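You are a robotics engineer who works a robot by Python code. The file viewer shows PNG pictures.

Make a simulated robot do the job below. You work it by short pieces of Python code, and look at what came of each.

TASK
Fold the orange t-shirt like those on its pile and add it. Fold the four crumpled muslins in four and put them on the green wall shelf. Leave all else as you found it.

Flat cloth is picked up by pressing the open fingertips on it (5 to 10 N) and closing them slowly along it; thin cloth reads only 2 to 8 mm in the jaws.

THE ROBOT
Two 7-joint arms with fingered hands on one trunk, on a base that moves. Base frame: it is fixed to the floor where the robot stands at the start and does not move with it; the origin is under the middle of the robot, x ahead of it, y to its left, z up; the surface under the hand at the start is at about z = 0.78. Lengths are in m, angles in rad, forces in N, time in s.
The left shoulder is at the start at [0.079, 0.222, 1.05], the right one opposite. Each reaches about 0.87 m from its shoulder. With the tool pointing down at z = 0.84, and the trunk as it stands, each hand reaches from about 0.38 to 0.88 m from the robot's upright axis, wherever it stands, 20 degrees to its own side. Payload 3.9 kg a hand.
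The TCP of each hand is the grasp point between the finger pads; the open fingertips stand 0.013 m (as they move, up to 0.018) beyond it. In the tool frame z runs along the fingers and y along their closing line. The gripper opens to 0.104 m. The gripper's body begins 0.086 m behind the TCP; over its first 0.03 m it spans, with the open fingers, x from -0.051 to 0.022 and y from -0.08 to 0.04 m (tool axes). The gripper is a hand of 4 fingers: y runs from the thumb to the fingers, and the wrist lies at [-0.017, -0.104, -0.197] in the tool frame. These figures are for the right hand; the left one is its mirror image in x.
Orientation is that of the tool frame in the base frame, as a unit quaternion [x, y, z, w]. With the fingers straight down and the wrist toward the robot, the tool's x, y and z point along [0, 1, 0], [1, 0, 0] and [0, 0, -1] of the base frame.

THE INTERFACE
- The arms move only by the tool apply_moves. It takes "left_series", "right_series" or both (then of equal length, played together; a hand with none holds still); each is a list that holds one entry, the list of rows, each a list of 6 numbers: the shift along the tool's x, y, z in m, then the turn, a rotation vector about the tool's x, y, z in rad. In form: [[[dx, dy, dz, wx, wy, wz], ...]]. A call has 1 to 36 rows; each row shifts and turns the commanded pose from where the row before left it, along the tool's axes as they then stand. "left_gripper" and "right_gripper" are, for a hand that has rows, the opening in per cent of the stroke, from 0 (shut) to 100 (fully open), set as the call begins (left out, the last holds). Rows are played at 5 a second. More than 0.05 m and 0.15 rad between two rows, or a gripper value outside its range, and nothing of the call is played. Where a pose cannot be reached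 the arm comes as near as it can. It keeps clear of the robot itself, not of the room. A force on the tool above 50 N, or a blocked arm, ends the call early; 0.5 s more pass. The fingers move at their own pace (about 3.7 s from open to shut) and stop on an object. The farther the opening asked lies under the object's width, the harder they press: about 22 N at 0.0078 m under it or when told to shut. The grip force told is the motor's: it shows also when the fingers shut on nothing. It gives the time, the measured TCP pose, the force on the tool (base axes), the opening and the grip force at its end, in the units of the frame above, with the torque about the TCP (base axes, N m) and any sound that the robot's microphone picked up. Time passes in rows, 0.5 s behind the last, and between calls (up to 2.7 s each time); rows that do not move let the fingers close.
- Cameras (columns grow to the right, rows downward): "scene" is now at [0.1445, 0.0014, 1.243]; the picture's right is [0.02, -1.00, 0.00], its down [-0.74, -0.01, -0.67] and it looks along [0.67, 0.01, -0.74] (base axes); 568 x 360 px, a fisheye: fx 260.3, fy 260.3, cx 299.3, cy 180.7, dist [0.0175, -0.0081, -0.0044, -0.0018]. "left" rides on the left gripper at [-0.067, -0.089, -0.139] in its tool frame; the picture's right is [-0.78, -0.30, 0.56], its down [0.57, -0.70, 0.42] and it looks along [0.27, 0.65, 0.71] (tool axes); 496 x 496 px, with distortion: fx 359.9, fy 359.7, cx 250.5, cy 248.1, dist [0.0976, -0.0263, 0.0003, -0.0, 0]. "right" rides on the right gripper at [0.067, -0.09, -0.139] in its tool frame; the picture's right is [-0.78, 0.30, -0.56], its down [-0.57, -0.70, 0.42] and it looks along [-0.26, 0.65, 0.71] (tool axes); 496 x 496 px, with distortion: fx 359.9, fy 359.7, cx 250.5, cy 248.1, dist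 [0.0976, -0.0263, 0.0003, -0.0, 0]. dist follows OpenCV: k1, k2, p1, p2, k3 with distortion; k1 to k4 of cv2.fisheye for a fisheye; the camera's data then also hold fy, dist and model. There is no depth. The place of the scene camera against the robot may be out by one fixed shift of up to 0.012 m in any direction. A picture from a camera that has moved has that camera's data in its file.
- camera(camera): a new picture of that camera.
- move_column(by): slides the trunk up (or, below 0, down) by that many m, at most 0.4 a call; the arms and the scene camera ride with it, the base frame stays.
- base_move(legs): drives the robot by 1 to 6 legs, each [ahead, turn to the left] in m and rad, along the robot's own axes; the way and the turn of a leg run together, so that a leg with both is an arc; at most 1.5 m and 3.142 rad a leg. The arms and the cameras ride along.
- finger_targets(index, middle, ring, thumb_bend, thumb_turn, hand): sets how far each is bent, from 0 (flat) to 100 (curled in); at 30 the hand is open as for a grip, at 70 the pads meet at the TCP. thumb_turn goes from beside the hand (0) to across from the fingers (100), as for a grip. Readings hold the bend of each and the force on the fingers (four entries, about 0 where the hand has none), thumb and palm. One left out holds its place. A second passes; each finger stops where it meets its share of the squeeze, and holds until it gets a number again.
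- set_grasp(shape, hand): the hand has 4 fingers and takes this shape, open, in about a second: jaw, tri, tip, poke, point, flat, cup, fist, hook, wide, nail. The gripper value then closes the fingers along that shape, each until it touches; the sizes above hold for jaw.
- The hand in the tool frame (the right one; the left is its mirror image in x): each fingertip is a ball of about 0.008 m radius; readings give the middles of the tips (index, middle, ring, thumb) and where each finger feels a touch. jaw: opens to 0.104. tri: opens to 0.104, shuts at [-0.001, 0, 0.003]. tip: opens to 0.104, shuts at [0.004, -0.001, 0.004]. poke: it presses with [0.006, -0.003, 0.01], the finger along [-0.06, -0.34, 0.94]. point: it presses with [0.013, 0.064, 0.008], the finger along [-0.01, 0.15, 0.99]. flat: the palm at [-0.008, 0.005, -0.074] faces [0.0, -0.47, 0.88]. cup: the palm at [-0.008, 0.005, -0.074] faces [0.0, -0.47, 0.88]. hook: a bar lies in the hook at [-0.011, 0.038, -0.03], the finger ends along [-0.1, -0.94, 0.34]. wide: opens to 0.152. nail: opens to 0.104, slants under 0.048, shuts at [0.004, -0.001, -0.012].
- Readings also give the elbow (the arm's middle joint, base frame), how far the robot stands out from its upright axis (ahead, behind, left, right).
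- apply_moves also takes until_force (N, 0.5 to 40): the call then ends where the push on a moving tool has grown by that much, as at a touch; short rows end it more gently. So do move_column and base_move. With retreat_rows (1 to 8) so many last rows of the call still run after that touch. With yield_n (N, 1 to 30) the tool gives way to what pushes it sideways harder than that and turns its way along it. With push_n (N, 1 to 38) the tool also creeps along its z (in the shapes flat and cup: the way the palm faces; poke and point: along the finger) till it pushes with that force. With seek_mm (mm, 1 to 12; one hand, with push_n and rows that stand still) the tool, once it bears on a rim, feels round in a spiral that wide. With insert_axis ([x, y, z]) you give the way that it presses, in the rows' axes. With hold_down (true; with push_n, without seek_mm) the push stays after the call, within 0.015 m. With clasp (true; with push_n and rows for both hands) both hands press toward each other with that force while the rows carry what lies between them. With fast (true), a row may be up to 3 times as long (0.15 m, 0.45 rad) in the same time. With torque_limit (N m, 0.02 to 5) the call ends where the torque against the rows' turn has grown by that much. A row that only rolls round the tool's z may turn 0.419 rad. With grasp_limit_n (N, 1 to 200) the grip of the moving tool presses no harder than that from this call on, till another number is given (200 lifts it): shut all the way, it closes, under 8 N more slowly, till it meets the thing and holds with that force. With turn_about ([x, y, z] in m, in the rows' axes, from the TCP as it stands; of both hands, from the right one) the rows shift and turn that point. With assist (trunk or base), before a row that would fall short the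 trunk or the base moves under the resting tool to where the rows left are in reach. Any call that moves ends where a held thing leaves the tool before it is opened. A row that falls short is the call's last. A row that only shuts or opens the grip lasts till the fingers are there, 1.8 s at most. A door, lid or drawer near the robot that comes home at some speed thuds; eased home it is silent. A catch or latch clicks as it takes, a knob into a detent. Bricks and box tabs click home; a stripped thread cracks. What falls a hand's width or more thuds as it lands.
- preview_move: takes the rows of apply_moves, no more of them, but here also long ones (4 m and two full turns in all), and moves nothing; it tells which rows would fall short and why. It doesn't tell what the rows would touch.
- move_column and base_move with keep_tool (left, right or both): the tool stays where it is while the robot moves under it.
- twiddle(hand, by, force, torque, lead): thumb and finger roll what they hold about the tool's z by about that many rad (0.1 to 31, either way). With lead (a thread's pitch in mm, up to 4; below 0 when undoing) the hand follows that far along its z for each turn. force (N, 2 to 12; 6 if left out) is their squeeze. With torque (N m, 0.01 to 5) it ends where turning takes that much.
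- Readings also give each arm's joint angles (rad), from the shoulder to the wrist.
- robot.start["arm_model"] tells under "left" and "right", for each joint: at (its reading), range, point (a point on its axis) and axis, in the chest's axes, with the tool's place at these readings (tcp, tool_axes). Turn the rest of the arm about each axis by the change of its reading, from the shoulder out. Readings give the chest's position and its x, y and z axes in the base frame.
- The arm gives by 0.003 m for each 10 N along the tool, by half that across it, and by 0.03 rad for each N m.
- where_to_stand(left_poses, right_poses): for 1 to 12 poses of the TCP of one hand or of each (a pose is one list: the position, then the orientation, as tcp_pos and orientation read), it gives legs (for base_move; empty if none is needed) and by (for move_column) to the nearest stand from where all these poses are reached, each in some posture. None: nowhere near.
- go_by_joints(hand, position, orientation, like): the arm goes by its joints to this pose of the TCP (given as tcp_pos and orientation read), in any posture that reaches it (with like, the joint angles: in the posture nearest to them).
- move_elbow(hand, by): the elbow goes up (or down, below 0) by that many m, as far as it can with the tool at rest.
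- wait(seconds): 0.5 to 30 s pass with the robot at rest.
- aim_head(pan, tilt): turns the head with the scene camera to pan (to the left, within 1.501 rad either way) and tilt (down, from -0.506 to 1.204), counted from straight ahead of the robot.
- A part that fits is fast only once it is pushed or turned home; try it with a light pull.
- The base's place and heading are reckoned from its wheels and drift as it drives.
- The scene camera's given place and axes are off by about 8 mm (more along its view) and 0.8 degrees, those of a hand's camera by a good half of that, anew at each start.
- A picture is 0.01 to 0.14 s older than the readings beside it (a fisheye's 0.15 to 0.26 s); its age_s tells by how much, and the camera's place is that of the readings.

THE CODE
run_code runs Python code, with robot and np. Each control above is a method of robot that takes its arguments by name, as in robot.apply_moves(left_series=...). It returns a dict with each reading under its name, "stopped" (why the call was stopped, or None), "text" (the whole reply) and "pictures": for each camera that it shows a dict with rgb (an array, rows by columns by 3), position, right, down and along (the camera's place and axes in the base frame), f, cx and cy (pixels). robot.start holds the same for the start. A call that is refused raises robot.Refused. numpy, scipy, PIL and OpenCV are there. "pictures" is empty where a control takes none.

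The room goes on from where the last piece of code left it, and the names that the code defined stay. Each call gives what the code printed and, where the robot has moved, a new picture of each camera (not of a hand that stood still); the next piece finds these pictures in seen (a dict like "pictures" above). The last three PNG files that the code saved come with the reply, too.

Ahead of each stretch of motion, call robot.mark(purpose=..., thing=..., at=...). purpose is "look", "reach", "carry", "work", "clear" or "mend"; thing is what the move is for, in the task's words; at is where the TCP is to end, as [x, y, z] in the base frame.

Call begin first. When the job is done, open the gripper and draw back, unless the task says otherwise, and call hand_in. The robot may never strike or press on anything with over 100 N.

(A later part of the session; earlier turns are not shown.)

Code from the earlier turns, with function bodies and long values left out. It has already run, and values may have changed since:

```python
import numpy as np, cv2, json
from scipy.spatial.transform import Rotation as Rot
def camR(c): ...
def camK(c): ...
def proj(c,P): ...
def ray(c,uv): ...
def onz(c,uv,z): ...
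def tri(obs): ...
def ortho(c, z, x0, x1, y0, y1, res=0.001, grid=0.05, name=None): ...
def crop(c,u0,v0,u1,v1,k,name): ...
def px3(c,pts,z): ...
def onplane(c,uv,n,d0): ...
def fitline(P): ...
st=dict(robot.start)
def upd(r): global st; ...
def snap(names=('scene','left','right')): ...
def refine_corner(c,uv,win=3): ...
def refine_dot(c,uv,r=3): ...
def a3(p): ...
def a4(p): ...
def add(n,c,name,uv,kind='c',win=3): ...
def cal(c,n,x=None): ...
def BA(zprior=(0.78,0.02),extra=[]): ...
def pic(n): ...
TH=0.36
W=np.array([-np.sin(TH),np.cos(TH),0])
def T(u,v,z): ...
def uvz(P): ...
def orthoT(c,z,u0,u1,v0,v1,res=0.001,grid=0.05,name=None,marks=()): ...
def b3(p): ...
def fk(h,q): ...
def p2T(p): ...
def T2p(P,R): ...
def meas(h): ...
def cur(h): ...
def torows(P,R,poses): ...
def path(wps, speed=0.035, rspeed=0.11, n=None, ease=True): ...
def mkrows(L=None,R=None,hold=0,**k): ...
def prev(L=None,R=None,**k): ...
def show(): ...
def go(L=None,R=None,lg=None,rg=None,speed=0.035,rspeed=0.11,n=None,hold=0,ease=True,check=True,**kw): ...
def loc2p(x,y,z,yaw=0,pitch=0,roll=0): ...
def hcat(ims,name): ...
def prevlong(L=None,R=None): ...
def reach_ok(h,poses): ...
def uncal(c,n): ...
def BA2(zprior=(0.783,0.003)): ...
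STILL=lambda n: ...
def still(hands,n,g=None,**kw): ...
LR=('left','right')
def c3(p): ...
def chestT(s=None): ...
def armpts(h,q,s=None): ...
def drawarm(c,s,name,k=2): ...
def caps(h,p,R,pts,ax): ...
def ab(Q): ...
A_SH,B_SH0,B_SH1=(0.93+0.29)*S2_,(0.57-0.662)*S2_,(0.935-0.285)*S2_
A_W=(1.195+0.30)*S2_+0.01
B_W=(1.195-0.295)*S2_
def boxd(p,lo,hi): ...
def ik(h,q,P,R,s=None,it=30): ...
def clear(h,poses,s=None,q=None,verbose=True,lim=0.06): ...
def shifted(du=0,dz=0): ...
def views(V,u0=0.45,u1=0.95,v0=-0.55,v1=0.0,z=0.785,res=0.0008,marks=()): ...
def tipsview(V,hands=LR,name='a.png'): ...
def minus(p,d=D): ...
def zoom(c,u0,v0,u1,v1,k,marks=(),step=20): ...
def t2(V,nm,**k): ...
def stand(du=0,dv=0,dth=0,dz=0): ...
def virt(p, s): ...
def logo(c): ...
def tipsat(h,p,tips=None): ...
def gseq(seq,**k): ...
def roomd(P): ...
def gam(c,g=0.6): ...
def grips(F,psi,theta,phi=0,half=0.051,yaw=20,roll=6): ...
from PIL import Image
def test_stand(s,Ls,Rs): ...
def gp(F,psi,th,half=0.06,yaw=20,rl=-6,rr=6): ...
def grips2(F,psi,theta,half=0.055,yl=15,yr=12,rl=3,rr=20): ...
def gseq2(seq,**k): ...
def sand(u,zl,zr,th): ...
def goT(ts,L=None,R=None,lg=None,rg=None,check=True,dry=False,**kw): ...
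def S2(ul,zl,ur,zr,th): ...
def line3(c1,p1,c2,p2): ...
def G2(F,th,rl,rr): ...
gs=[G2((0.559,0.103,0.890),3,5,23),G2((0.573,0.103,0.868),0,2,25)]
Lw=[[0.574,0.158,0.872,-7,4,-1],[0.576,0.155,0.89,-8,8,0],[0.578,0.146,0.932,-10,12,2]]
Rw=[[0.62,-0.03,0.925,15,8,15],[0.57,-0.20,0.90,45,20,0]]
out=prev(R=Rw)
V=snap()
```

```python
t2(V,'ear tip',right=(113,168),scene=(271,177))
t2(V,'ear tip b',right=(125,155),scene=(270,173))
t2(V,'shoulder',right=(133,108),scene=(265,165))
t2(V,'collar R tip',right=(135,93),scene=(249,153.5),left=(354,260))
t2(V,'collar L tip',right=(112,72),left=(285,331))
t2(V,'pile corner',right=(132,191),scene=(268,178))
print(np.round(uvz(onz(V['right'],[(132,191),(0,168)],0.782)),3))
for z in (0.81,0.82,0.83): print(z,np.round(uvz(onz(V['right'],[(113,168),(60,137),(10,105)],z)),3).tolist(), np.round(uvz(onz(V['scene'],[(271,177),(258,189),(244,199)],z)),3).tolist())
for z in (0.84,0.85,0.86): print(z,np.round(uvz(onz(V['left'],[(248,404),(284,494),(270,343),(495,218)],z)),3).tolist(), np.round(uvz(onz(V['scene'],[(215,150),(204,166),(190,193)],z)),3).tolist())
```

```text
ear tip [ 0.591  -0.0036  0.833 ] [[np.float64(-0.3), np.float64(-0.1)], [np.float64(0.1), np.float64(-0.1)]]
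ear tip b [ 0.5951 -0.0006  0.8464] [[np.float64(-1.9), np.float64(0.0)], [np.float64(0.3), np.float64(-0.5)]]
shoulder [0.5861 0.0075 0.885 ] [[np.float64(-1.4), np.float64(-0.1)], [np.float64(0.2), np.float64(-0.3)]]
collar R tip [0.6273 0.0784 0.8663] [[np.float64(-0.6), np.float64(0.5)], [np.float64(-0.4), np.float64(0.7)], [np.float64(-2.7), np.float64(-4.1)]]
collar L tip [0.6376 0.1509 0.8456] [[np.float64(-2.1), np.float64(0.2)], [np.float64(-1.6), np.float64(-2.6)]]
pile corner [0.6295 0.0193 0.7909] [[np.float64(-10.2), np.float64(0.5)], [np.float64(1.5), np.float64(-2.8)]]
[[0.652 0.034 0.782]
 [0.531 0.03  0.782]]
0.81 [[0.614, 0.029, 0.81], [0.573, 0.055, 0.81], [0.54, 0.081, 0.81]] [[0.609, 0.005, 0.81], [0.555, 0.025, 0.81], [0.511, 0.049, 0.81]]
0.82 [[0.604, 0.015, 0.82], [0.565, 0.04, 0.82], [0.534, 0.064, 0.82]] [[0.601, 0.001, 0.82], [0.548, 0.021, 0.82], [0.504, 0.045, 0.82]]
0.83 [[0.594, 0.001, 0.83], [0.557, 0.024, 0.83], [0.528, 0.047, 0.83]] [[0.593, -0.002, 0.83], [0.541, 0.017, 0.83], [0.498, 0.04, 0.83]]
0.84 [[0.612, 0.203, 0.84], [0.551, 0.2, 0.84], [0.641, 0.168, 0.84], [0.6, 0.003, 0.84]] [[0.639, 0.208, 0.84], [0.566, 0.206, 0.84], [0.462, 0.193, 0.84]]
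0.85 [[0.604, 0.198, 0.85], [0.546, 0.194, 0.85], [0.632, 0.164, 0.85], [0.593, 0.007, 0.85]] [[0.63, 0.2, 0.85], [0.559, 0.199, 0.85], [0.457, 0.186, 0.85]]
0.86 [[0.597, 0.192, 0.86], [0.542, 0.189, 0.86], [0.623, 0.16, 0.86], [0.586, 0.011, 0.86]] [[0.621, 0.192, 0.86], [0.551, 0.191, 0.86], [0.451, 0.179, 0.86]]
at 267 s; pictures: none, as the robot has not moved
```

```python
robot.mark(purpose='mend',thing='orange t-shirt',at=list(T(0.58,0.035,0.84)))
Rw=[[0.575,-0.075,0.848,85,55,0]]
out=prev(R=Rw+[[0.58,0.04,0.842,85,58,0]]); clear('right',out['right'])
r=go(R=Rw,rg=0); show()
V=snap()
hcat([zoom(V['right'],0,0,496,496,1.7)],'a.png')
```

```text
15 rows: ['every row is in reach']
right ikerr 0.000 {'table': (0.011, 'wrist', 14)}
left [ 0.5775  0.1458  0.9321 -9.8899 11.8401  1.9112] F [0.0, 0.3, 0.2] open 0.0264 grip 0.1 ff [0.0, 0.0, 0.1, 0.0, 0.0, 0.0] elb [0.12  0.258 1.23 ] q [1.215, 1.389, -1.614, 1.873, 0.724, -0.339, 0.948]
right [ 0.576  -0.0756  0.8481 85.1321 54.928  -0.1593] F [0.6, -0.1, 0.2] open 0.0 grip 2.7 ff [0.1, 0.0, 0.1, 0.0, 0.0, 0.0] elb [ 0.347 -0.53   1.001] q [0.565, 0.618, -1.091, 1.246, 0.056, 0.675, 0.73]
clock 269.5 chest [0.1064, -0.2344, 1.1999] base [0.1064, -0.2355, 0.636]
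at 269 s; pictures: scene, right, a.png
```

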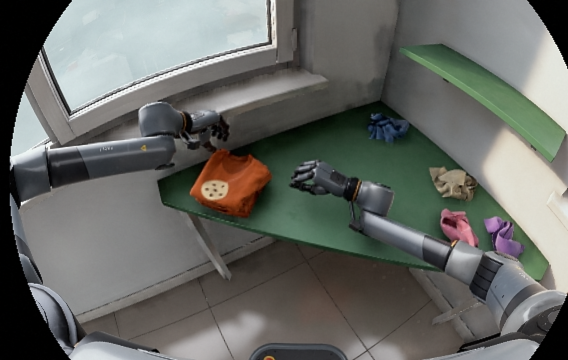

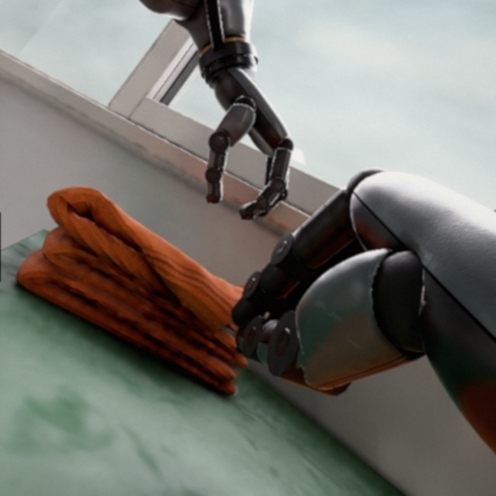

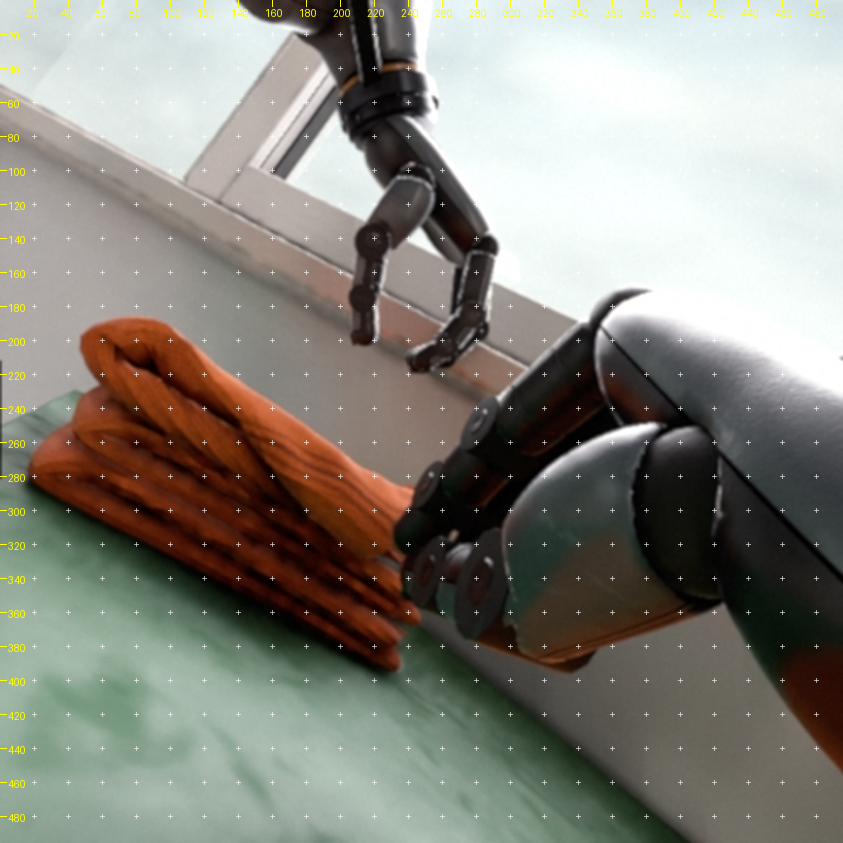

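```python
I=zoom(V['right'],0,170,280,410,4.5); I=Image.fromarray(gam(np.array(I),0.75)) if False else I; I.save('a.png')
for v in (0.03,0.015,0.0):
    print(v,np.round(uvz(onplane(V['right'],[(234,393),(16,280),(45,240),(245,364),(48,203),(75,187),(100,195),(170,243),(238,290),(215,331),(190,315),(140,250)],W,v))[:,[0,2]],3).tolist())
t2(V,'ear tip',right=(215,331),scene=(271,177))
```

```text
0.03 [[0.647, 0.788], [0.469, 0.784], [0.467, 0.815], [0.641, 0.812], [0.455, 0.835], [0.461, 0.853], [0.476, 0.858], [0.532, 0.858], [0.598, 0.858], [0.602, 0.822], [0.577, 0.822], [0.518, 0.842]]
0.015 [[0.638, 0.792], [0.47, 0.788], [0.468, 0.817], [0.632, 0.815], [0.457, 0.837], [0.463, 0.854], [0.476, 0.858], [0.53, 0.858], [0.592, 0.858], [0.596, 0.824], [0.572, 0.824], [0.516, 0.843]]
0.0 [[0.629, 0.796], [0.471, 0.793], [0.469, 0.819], [0.624, 0.817], [0.459, 0.838], [0.464, 0.854], [0.477, 0.858], [0.527, 0.858], [0.586, 0.858], [0.589, 0.826], [0.567, 0.826], [0.515, 0.844]]
ear tip [ 0.5915 -0.0012  0.8274] [[np.float64(4.3), np.float64(-0.0)], [np.float64(-0.5), np.float64(0.9)]]
at 269 s; pictures: a.png
```

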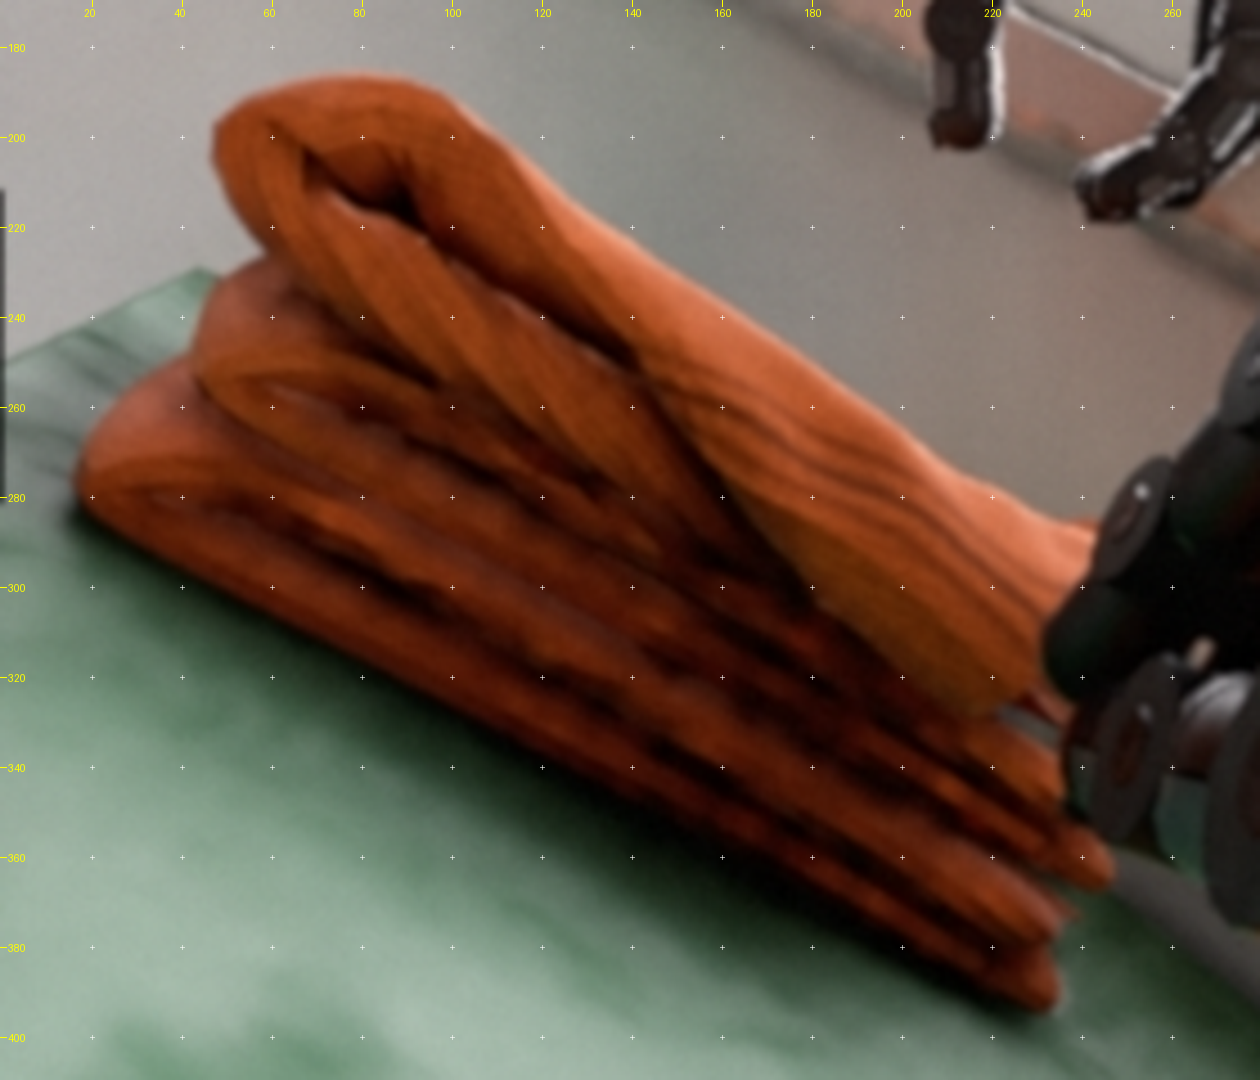

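```python
Lw=[[0.583,0.10,0.905,-3,5,0],[0.585,0.078,0.868,0,2,0]]
Rw=[[0.580,-0.055,0.835,87,50,0],[0.583,-0.035,0.823,88,46,0]]
out=prev(L=Lw,R=Rw); clear('left',out['left']);clear('right',out['right'])
r=go(L=Lw,R=Rw,lg=28,rg=14)
r=go(L=[[0.585,0.078,0.843,0,2,0]],n=4,ease=False,until_force=3); show()
for h in LR: print(h,np.round(tipsat(h,cur(h)),3))
V=snap()
hcat([Image.fromarray(V['left']['rgb']).resize((744,744)),Image.fromarray(V['right']['rgb']).resize((744,744))],'a.png')
```

```text
5 rows: ['every row is in reach']
left ikerr 0.000 {'lsill': (0.041, 'finger', 0)}
right ikerr 0.000 {'table': (0.026, 'wrist', 0)}
left [0.5856 0.0767 0.844  0.1489 1.906  0.0625] F [-0.2, 0.1, 1.6] open 0.0296 grip 0.0 ff [0.1, 0.0, 0.0, 0.0, 0.0, 0.0] elb [0.185 0.23  1.179] q [1.157, 1.093, -1.627, 1.754, 0.641, -0.614, 1.21]
right [ 0.5836 -0.035   0.8234 87.9577 46.1501 -0.1621] F [0.2, -0.1, 0.1] open 0.0127 grip 0.0 ff [0.0, 0.0, 0.1, 0.0, 0.1, 0.0] elb [ 0.375 -0.487  1.017] q [0.731, 0.527, -1.239, 1.082, 0.026, 0.621, 0.836]
clock 272.3 chest [0.1064, -0.2345, 1.2001] base [0.1065, -0.2355, 0.636]
left [[0.609 0.068 0.841]
 [0.608 0.088 0.841]
 [0.608 0.108 0.843]
 [0.562 0.076 0.84 ]]
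right [[ 0.576 -0.021  0.832]
 [ 0.595 -0.022  0.831]
 [ 0.615 -0.026  0.834]
 [ 0.583 -0.044  0.809]]
at 272 s; pictures: scene, right, left, a.png
```

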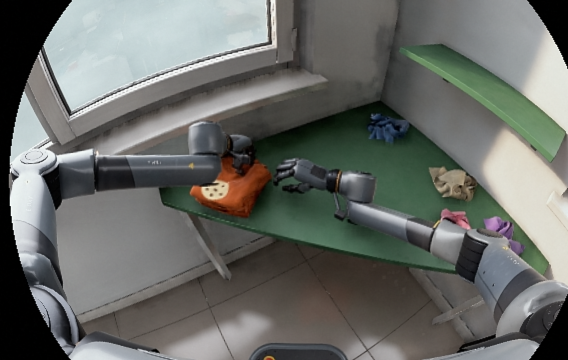

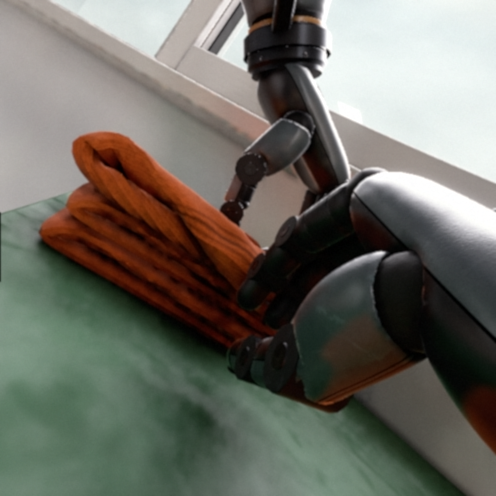

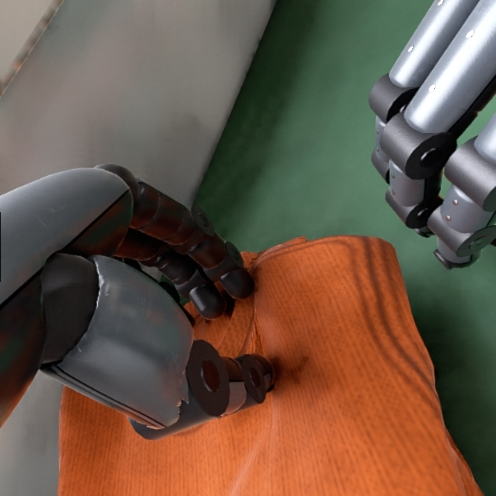

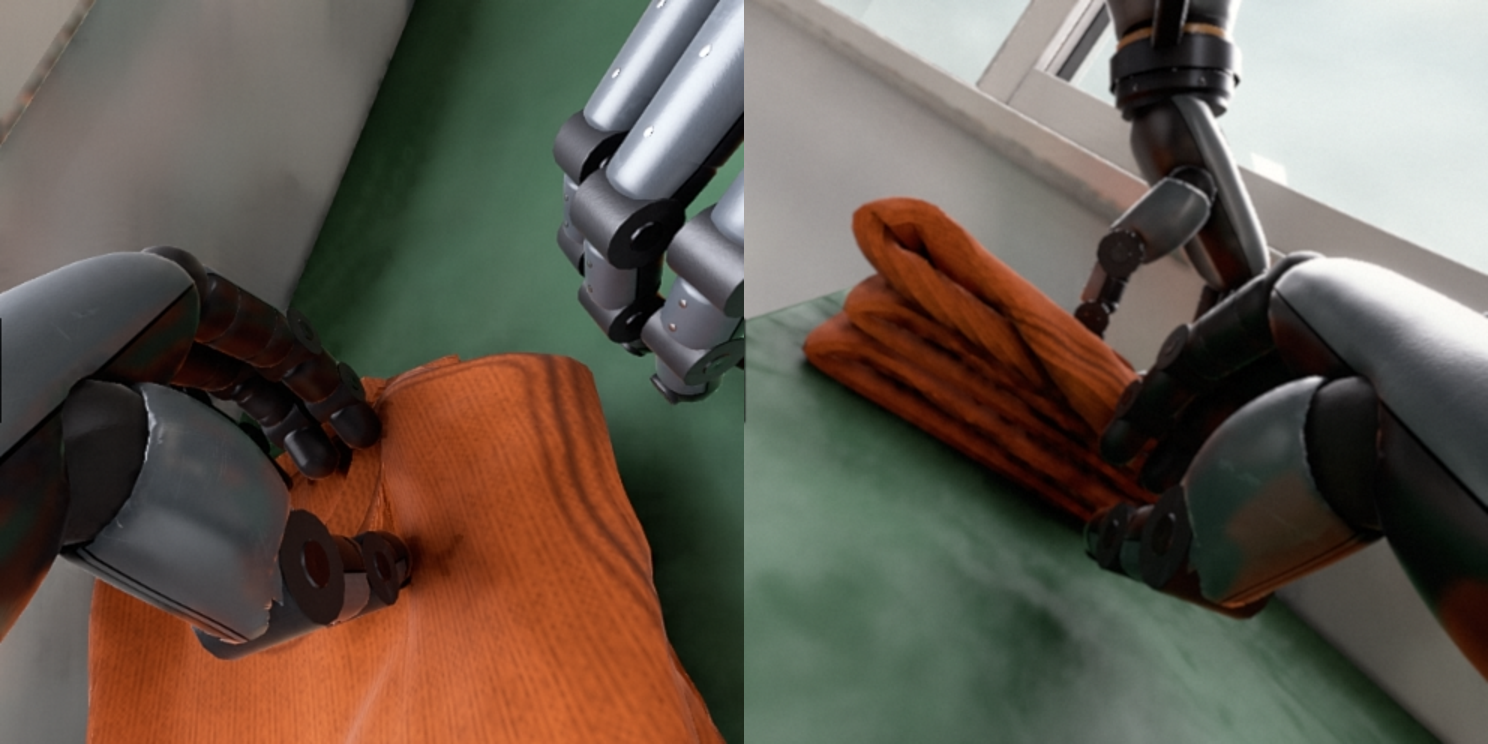

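```python
r=go(R=[[0.579,-0.005,0.8225,88,48,0],[0.578,0.026,0.8235,88,52,0]],speed=0.012,until_force=4); show()
print(np.round(tipsat('right',cur('right')),3))
V=snap()
hcat([Image.fromarray(V['left']['rgb']).resize((744,744)),Image.fromarray(V['right']['rgb']).resize((744,744))],'a.png')
```

```text
left [ 0.585   0.077   0.844   0.1499  1.8117 -0.0026] F [-0.7, 1.1, 1.0] open 0.0263 grip 3.3 ff [0.1, 0.1, 0.0, 0.0, 0.0, 0.1] elb [0.184 0.23  1.179] q [1.157, 1.094, -1.627, 1.754, 0.641, -0.614, 1.21]
right [ 0.5783  0.0255  0.8238 88.0311 51.7572 -0.2264] F [1.6, -2.7, 1.5] open 0.0135 grip 0.0 ff [0.0, 0.1, 0.1, 0.1, 0.0, 0.1] elb [ 0.366 -0.423  1.004] q [0.763, 0.3, -1.215, 0.845, 0.091, 0.707, 0.74]
clock 275.4 chest [0.1062, -0.2351, 1.1999] base [0.1064, -0.2355, 0.636]
[[0.57  0.038 0.833]
 [0.59  0.037 0.833]
 [0.61  0.034 0.835]
 [0.578 0.018 0.809]]
at 276 s; pictures: scene, right, left, a.png
```

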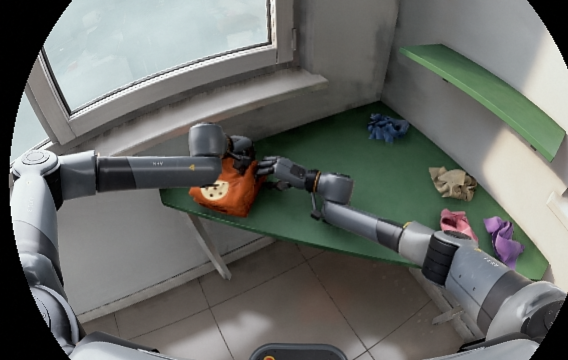

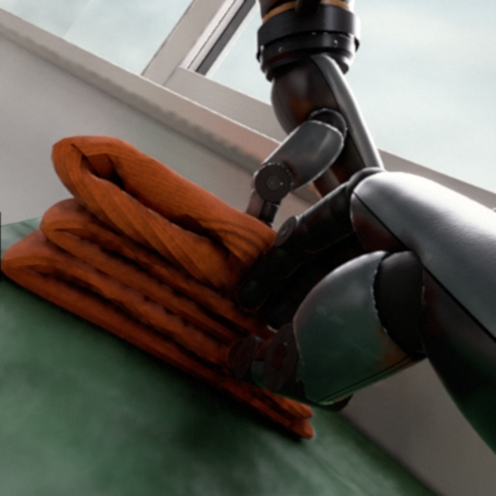

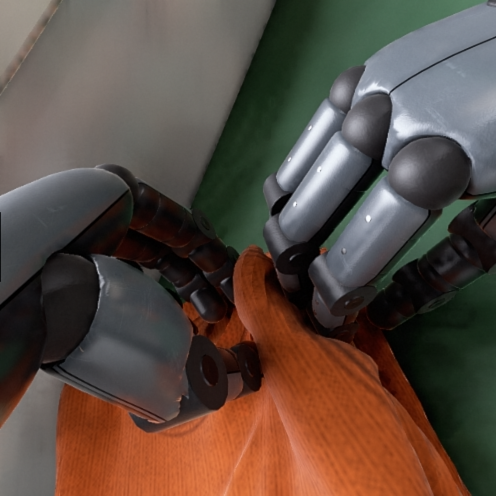

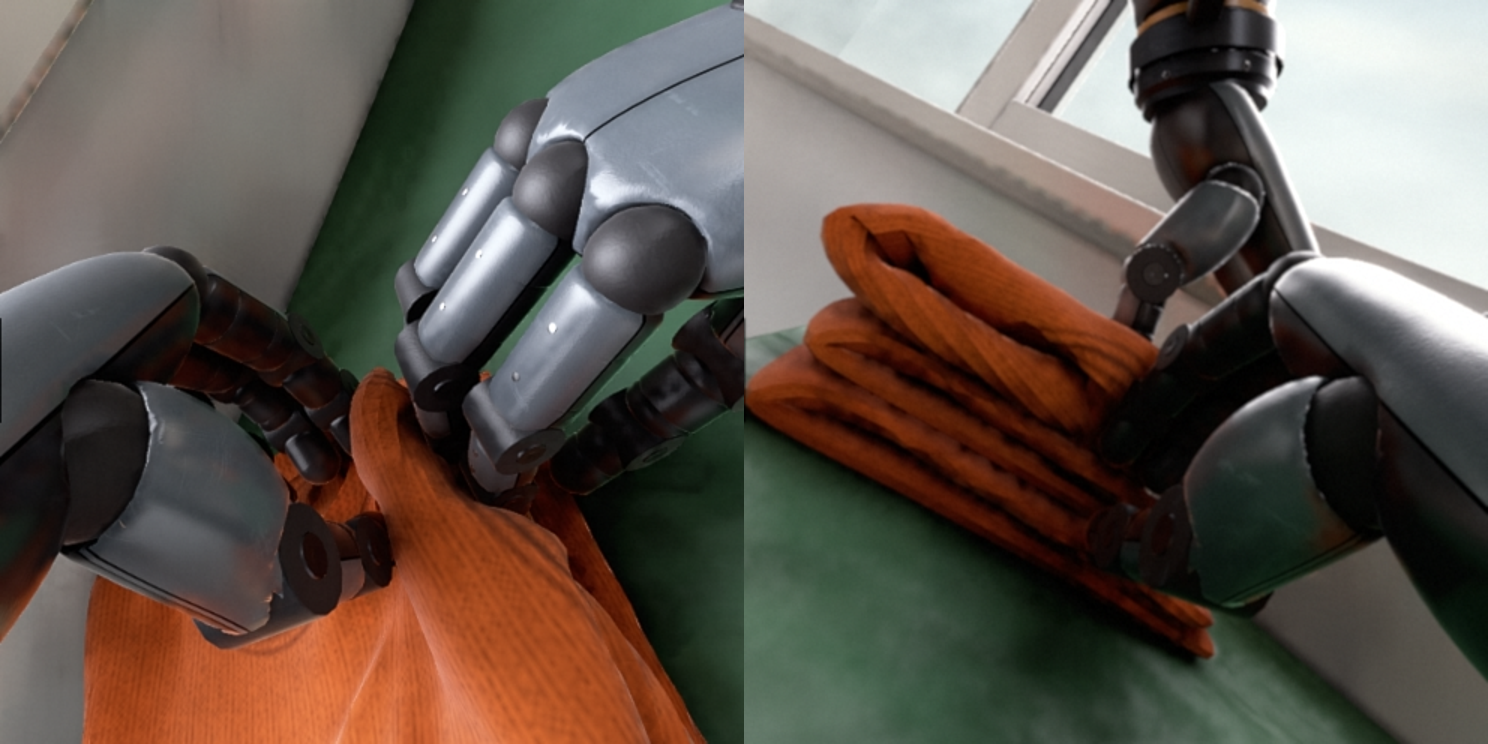

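```python
r=go(R=[[0.577,-0.01,0.824,88,50,0],[0.575,-0.06,0.838,87,50,0]],L=[[0.585,0.080,0.865,0,2,0],[0.585,0.072,0.905,0,4,0]],lg=30,speed=0.02); show()
V=snap()
hcat([Image.fromarray(V['left']['rgb']).resize((744,744)),Image.fromarray(V['right']['rgb']).resize((744,744))],'a.png')
zoom(V['scene'],170,120,300,240,7).save('b.png')
```

```text
left [0.5842 0.0726 0.905  0.0823 4.1328 0.069 ] F [-0.1, 0.1, 0.2] open 0.0321 grip 0.0 ff [0.1, 0.0, 0.0, 0.0, 0.1, 0.0] elb [0.171 0.239 1.211] q [1.248, 1.192, -1.611, 1.887, 0.696, -0.667, 1.203]
right [ 0.5748 -0.0594  0.8373 86.9713 50.2911  0.1236] F [0.0, -0.3, 0.3] open 0.0137 grip 0.0 ff [0.1, 0.0, 0.0, 0.0, 0.0, 0.0] elb [ 0.361 -0.516  1.01 ] q [0.641, 0.597, -1.162, 1.196, 0.023, 0.644, 0.798]
clock 277.3 chest [0.1063, -0.2347, 1.2] base [0.1064, -0.2355, 0.636]
at 277 s; pictures: scene, right, left, a.png, b.png
```

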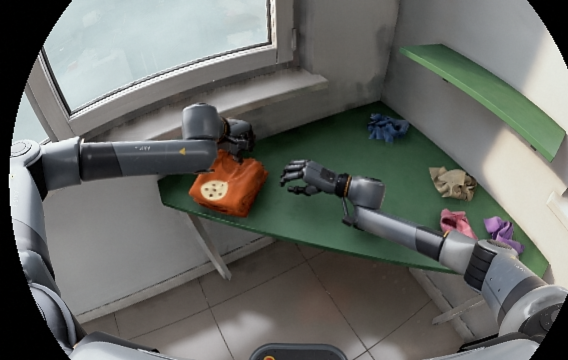

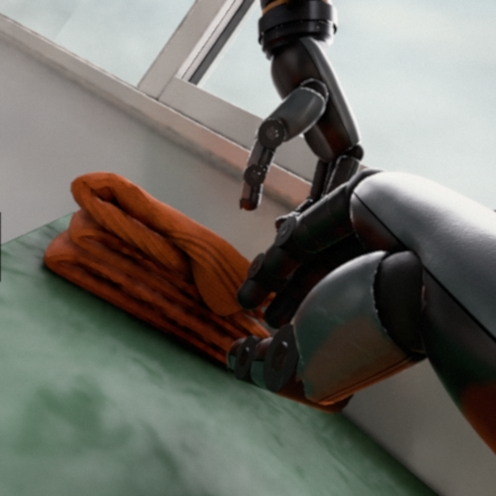

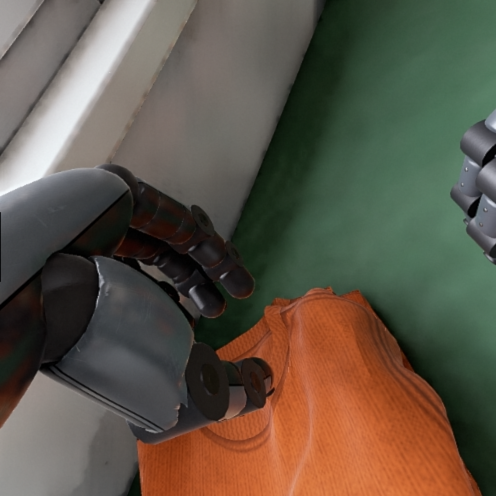

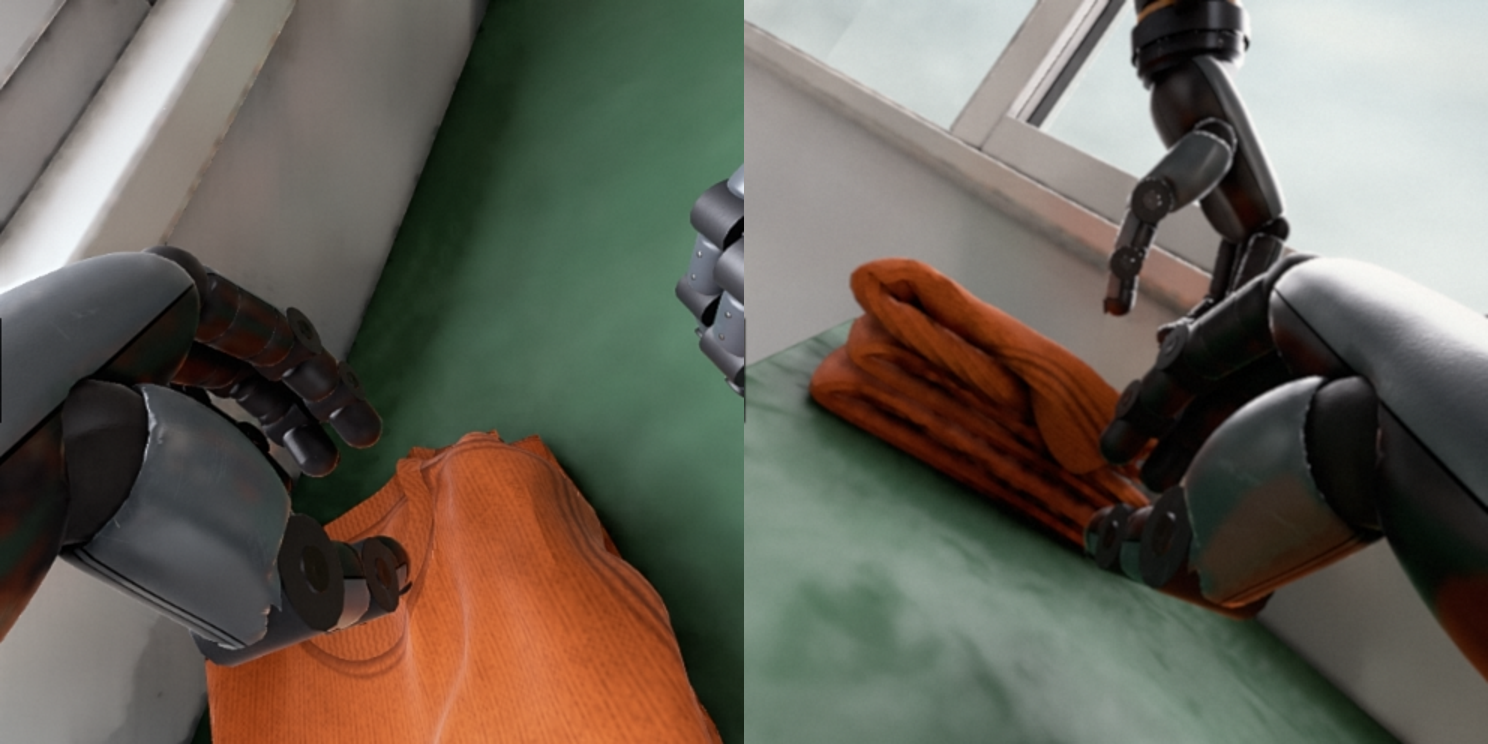

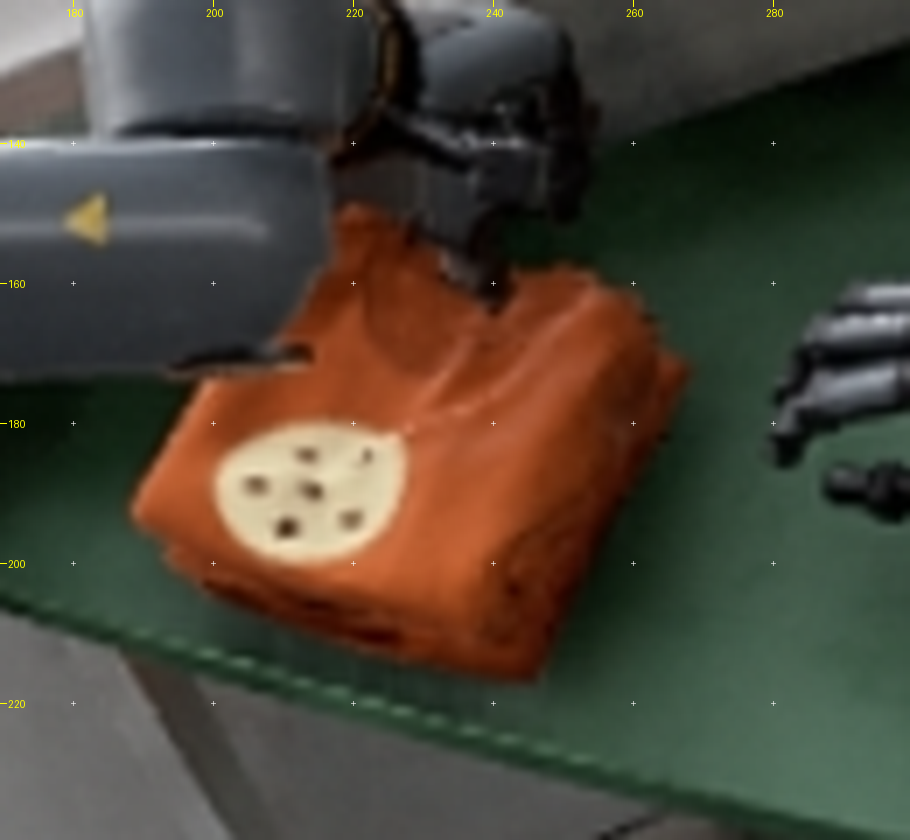

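```python
t2(V,'ear tip',right=(222,314),scene=(257,185))
t2(V,'shoulder',left=(362,302),scene=(259,162))
for v in (0.04,0.03,0.02):
    print(v,np.round(uvz(onplane(V['right'],[(222,314),(105,173),(200,224),(45,262),(72,190)],W,v))[:,[0,2]],3).tolist())
print(np.round(uvz(onz(V['left'],[(380,330),(415,375),(445,410),(480,494)],0.84)),3).tolist())
print(np.round(uvz(onz(V['scene'],[(246,217),(268,174)],0.782)),3).tolist())
orthoT(V['scene'],0.795,0.40,1.25,-1.0,0.0,0.0009,name='a.png')
```

```text
ear tip [0.5787 0.032  0.8133] [[np.float64(-14.2), np.float64(-1.1)], [np.float64(1.7), np.float64(-3.2)]]
shoulder [0.5546 0.0103 0.9233] [[np.float64(-0.4), np.float64(-7.2)], [np.float64(-0.7), np.float64(0.6)]]
0.04 [[0.591, 0.817], [0.465, 0.854], [0.536, 0.864], [0.469, 0.784], [0.456, 0.833]]
0.03 [[0.588, 0.819], [0.466, 0.854], [0.534, 0.864], [0.47, 0.787], [0.457, 0.834]]
0.02 [[0.584, 0.82], [0.467, 0.855], [0.533, 0.863], [0.471, 0.79], [0.459, 0.835]]
[[0.579, 0.021, 0.84], [0.552, 0.019, 0.84], [0.534, 0.016, 0.84], [0.504, 0.022, 0.84]]
[[0.473, 0.031, 0.782], [0.64, 0.029, 0.782]]
at 277 s; pictures: a.png
```

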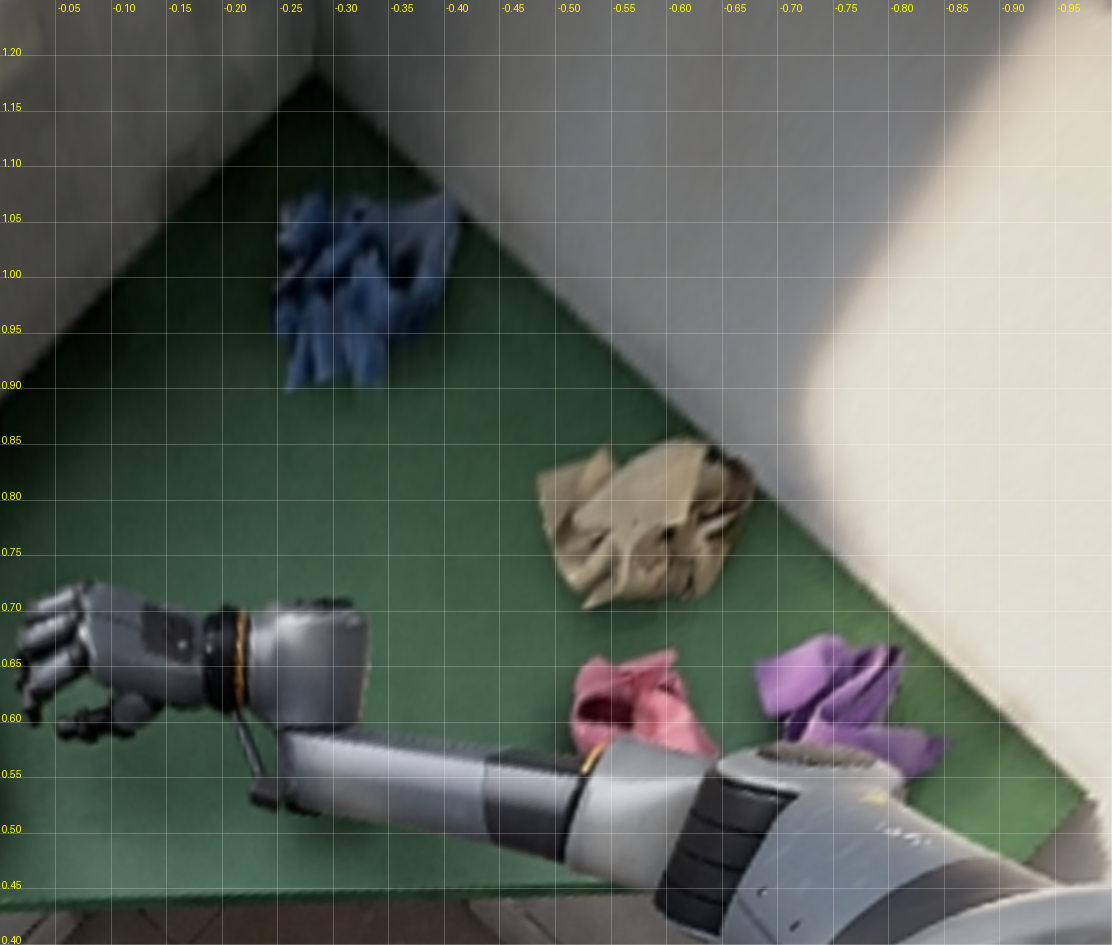

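```python
print(A_SH,A_W,B_SH0,B_SH1,B_W)
print(st['text'][-900:])
def AB(a,b): return np.array([(a+b)/np.sqrt(2),(a-b)/np.sqrt(2)*-1])
print(AB(0.865,0.45),ab([0.93,-0.29,0]))
def P7(h,p):
    P,R=p2T(p); return list(map(float,P))+list(map(float,Rot.from_matrix(R).as_quat()))
def wts(Ls,Rs):
    r=robot.where_to_stand(left_poses=[P7('left',p) for p in Ls],right_poses=[P7('right',p) for p in Rs]); return r.get('legs'),r.get('by')
for b in (0.02,0.14,0.26,0.38):
    seq=[((*AB(1.02,b),1.31),-45,35),((*AB(0.91,b),1.17),-45,45)]
    Ls,Rs=gseq(seq,half=0.05)
    print(b,wts(Ls,Rs))
```

```text
0.862670273047588 1.0671246378738888 -0.06505382386916243 0.45961940777125604 0.636396103067893
entation: [-0.139, 0.895, 0.42, -0.066]
right_ft_force: [0.0, -0.3, 0.3]
right_torque: [-0.04, 0.03, 0.01]
right_opening: 0.0137
right_gripper_force: 0.0
right_shape: jaw
right_bend: [64.0, 64.0, 65.0, 65.0, 100.0]
right_finger forces: [0.1, 0.0, 0.0, 0.0, 0.0, 0.0]
right_fingertips: [[0.0083, 0.0151, 0.004], [-0.011, 0.0149, 0.0039], [-0.0311, 0.015, 0.0004], [0.0004, -0.0163, 0.0036]]
right_joint angles: [0.641, 0.597, -1.162, 1.196, 0.023, 0.644, 0.798]
right_elbow: [0.52, -0.356, 1.0099]
left joints allow a turn about the tool's z of: [0.349, -2.443]
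right joints allow a turn about the tool's z of: [1.745, -4.363]
trunk travel left (down, up): [-0.653, 0.287]
robot x, y, heading: [0.1064, -0.2355, 0.636]
stands out: [0.7, 0.24, 0.51, 0.42]
chest position: [0.1063, -0.2347, 1.2]
chest axes: [[0.8055, 0.5926, 0.0], [-0.5926, 0.8055, 0.0], [0.0, 0.0, 1.0]]
head pan, tilt: [0.002, 0.881]
[ 0.9298 -0.2934] (np.float64(0.862670273047588), np.float64(0.45254833995939053))
0.02 ([[0.0, -1.326], [0.3092, 0.0], [0.0, 1.065]], 0.0)
0.14 ([[0.0, -0.927], [0.375, 0.0], [0.0, 0.927]], 0.0)
0.26 ([[0.0, -0.785], [0.4243, 0.0], [0.0, 0.785]], 0.0)
0.38 ([[0.0, -0.675], [0.4802, 0.0], [0.0, 0.675]], 0.0)
at 277 s; pictures: scene
```

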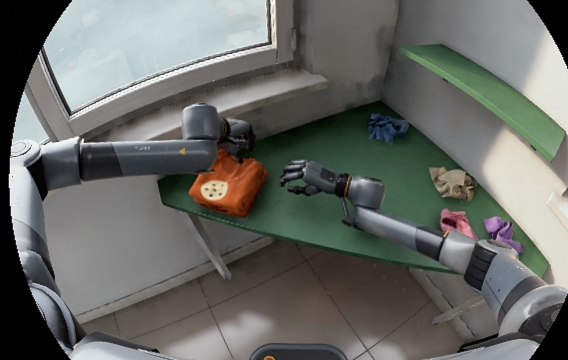

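```python
def standat(u,v,hd,zc=1.2):
    s=dict(st); s['chest position']=T(u,v,zc); s['chest axes']=Rot.from_rotvec([0,0,np.radians(hd)+TH]).as_matrix().T; return s
QN={'left':np.array([0.639,0.785,-1.196,1.969,0.45,-0.922,0.824]),'right':np.array([0.442,1.086,-0.967,2.147,0.141,-0.661,1.011])}
def ikerr(h,poses,s):
    q=QN[h].copy(); w=0; el=9
    for p in poses:
        q,e=ik(h,q,*p2T(p),s,it=80); w=max(w,e); el=min(el,q[3])
    return w,el
for (u,v,hd,zc) in [(0.10,-0.35,-25,1.3),(0.10,-0.35,-35,1.3),(0.15,-0.35,-25,1.3),(0.15,-0.35,-35,1.3),(0.15,-0.30,-25,1.35),(0.15,-0.4,-15,1.35),(0.18,-0.3,-35,1.35)]:
    s=standat(u,v,hd,zc); o=[]
    for b in (0.01,0.13,0.26,0.38):
        seq=[((*AB(0.91,b),1.17),-45,45),((*AB(1.02,b),1.31),-45,40)]
        Ls,Rs=gseq(seq,half=0.05)
        l=ikerr('left',Ls,s); r_=ikerr('right',Rs,s); o.append('L%.3f/%.1f R%.3f/%.1f'%(*l,*r_))
    print((u,v,hd,zc),' | '.join(o))
```

```text
(0.1, -0.35, -25, 1.3) L0.000/1.6 R0.000/1.8 | L0.000/1.5 R0.000/1.5 | L0.000/1.0 R0.000/0.8 | L0.040/0.5 R0.086/0.5
(0.1, -0.35, -35, 1.3) L0.000/1.8 R0.000/1.7 | L0.000/1.7 R0.000/1.2 | L0.000/1.1 R0.003/0.4 | L0.009/0.2 R0.116/0.3
(0.15, -0.35, -25, 1.3) L0.000/1.8 R0.000/2.0 | L0.000/1.7 R0.000/1.7 | L0.000/1.4 R0.000/1.2 | L0.000/0.7 R0.023/0.4
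(0.15, -0.35, -35, 1.3) L0.000/1.9 R0.000/1.9 | L0.000/1.9 R0.000/1.5 | L0.000/1.4 R0.000/0.9 | L0.000/0.8 R0.077/0.5
(0.15, -0.3, -25, 1.35) L0.000/1.6 R0.000/2.0 | L0.000/1.6 R0.000/1.7 | L0.000/1.3 R0.000/1.2 | L0.000/0.7 R0.000/0.4
(0.15, -0.4, -15, 1.35) L0.000/1.8 R0.000/2.2 | L0.000/1.6 R0.000/1.9 | L0.000/1.2 R0.000/1.3 | L0.008/0.2 R0.000/0.4
(0.18, -0.3, -35, 1.35) L0.000/1.9 R0.000/2.0 | L0.000/1.9 R0.000/1.7 | L0.000/1.6 R0.000/1.2 | L0.000/1.1 R0.041/0.5
at 277 s; pictures: none, as the robot has not moved
```

```python
def dirs(psi): 
    a=np.radians(psi); return np.array([np.cos(a),np.sin(a)]),np.array([-np.sin(a),np.cos(a)])
def cornerposes(M,z,psi,half,pitch,splay=25,roll=10):
    f,n=dirs(psi); l=M+half*n; r=M-half*n
    return [l[0],l[1],z,psi-splay,pitch,-roll],[r[0],r[1],z,psi+splay*0.6,pitch,roll]
def seqtest(s,Ls,Rs):
    out=[]
    for i in range(len(Ls)):
        a={'left_series':[torows(*meas('left'),[virt(Ls[i],s)])],'right_series':[torows(*meas('right'),[virt(Rs[i],s)])]}
        t=[l for l in robot.preview_move(**a)['text'].split('\n') if 'fingertips' not in l]
        out.append('ok' if 'every row' in t[0] else ' / '.join(x[:5]+x[x.find('(')+7:][:150] for x in t))
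    return out
def program(C,psi1,Lc=0.28):
    f,n=dirs(psi1); h=Lc/2-0.015; C=np.array(C)
    P=[cornerposes(C-0.10*f,1.08,psi1,h,35),cornerposes(C+0.13*f,0.90,psi1,h,15),cornerposes(C-0.06*f,0.805,psi1,h,40)]
    Ls=[p[0] for p in P];Rs=[p[1] for p in P]
    l,r=gseq([((*C,0.796),psi1-90,0),((*C,1.0),psi1-80,30),((*AB(1.02,0.25),1.31),-45,40),((*AB(0.91,0.03),1.17),-45,45)],half=0.05)
    return Ls+l,Rs+r
for stn,C,psi1 in [((0.10,-0.33,-10,1.25),(0.66,-0.27),35),((0.10,-0.33,-10,1.3),(0.66,-0.27),45)]:
    s=standat(*stn); Ls,Rs=program(C,psi1); print(stn,C,psi1)
    for i,x in enumerate(seqtest(s,Ls,Rs)): print('  ',i,x)
```

```text
(0.1, -0.33, -10, 1.25) (0.66, -0.27) 35
   0 left  joint 4 at its end (1 is at the shoulder); short by 0.091 m and 0.262 rad; the last pose is in reach with the trunk moved by 0.1 m; with assist the r
   1 right the arm is stretched; short by 0.034 m and 0.122 rad; the last pose is in reach with the trunk moved by -0.15 m; with assist the robot looks for a pl
   2 ok
   3 ok
   4 ok
   5 left  the arm is stretched; short by 0.03 m and 0.052 rad; no clear posture reaches the last pose from here; it does with the base 0.1 m ahead and 0.0 to t
   6 ok
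(0.1, -0.33, -10, 1.3) (0.66, -0.27) 45
   0 ok
   1 right the arm is stretched; short by 0.081 m and 0.262 rad; no clear posture reaches the last pose from here; it does with the base 0.1 m ahead and 0.0 to 
   2 right the arm is stretched; short by 0.025 m and 0.052 rad; the last pose is in reach with the trunk moved by -0.1 m; with assist the robot looks for a pla
   3 ok
   4 ok
   5 left  the arm is stretched; short by 0.019 m and 0.035 rad; no clear posture reaches the last pose from here; it does with the base 0.1 m ahead and 0.0 to 
   6 ok
at 277 s; pictures: scene
```

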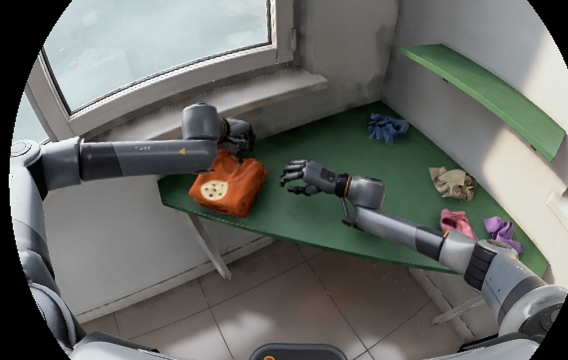

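```python
for pos,C,psi1 in [((0.10,-0.27),(0.655,-0.25),30),((0.12,-0.27),(0.675,-0.25),30)]:
    Ls,Rs=program(C,psi1); print(pos,C,psi1)
    for i,x in enumerate(seqtest(standat(*pos,14,1.25),Ls[:3],Rs[:3])): print('  A',i,x)
    for i,x in enumerate(seqtest(standat(*pos,-28,1.25),Ls[3:],Rs[3:])): print('  B',i,x)
```

```text
(0.1, -0.27) (0.655, -0.25) 30
  A 0 ok
  A 1 ok
  A 2 ok
  B 0 ok
  B 1 ok
  B 2 ok
  B 3 ok
(0.12, -0.27) (0.675, -0.25) 30
  A 0 ok
  A 1 ok
  A 2 ok
  B 0 ok
  B 1 ok
  B 2 ok
  B 3 ok
at 277 s; pictures: scene
```

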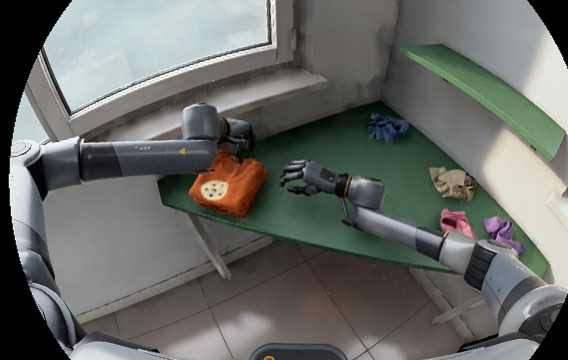

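```python
robot.mark(purpose='reach',thing='pink muslin',at=list(T(0.495,-0.525,0.80)))
Rw=[[0.56,-0.20,0.885,55,32,0],[0.52,-0.40,0.895,5,14,0],[0.485,-0.505,0.865,-25,5,0]]
Lw=[[0.575,0.04,0.93,-12,12,0],[0.555,-0.03,0.95,-35,28,0],[0.54,-0.10,0.955,-55,42,0]]
out=prev(L=Lw,R=Rw); clear('left',out['left']);clear('right',out['right'])
```

```text
22 rows: ['every row is in reach']
left ikerr 0.000 {}
right ikerr 0.000 {'table': (0.038, 'wrist', 0)}
at 277 s; pictures: scene
```

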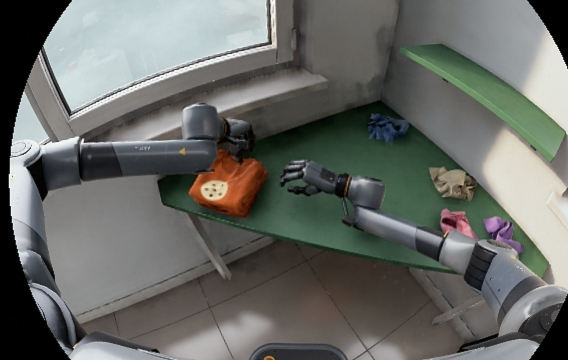

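```python
r=go(L=Lw,R=Rw,rg=30,lg=40,speed=0.045,rspeed=0.14); show()
V=snap()
hcat([Image.fromarray(V['left']['rgb']).resize((744,744)),Image.fromarray(V['right']['rgb']).resize((744,744))],'b.png')
views(V,0.42,0.72,-0.72,-0.42,0.785,0.0005)
```

```text
left [  0.5402  -0.1002   0.9541 -54.9415  42.0752  -0.2134] F [0.3, 0.4, 0.3] open 0.0419 grip 0.0 ff [0.0, 0.0, 0.1, 0.0, 0.0, 0.0] elb [0.136 0.238 1.119] q [0.794, 1.101, -1.269, 1.829, 0.152, 0.342, 0.937]
right [  0.4846  -0.5055   0.8651 -25.1666   4.7875  -0.0536] F [0.3, 0.2, -0.3] open 0.0299 grip 0.2 ff [0.0, 0.0, 0.0, 0.1, 0.0, 0.0] elb [ 0.132 -0.722  1.089] q [-0.529, 1.145, -0.241, 2.461, 0.01, -1.368, 1.59]
clock 281.4 chest [0.1065, -0.2346, 1.1999] base [0.1064, -0.2355, 0.636]
at 281 s; pictures: scene, right, left, a.png, b.png
```

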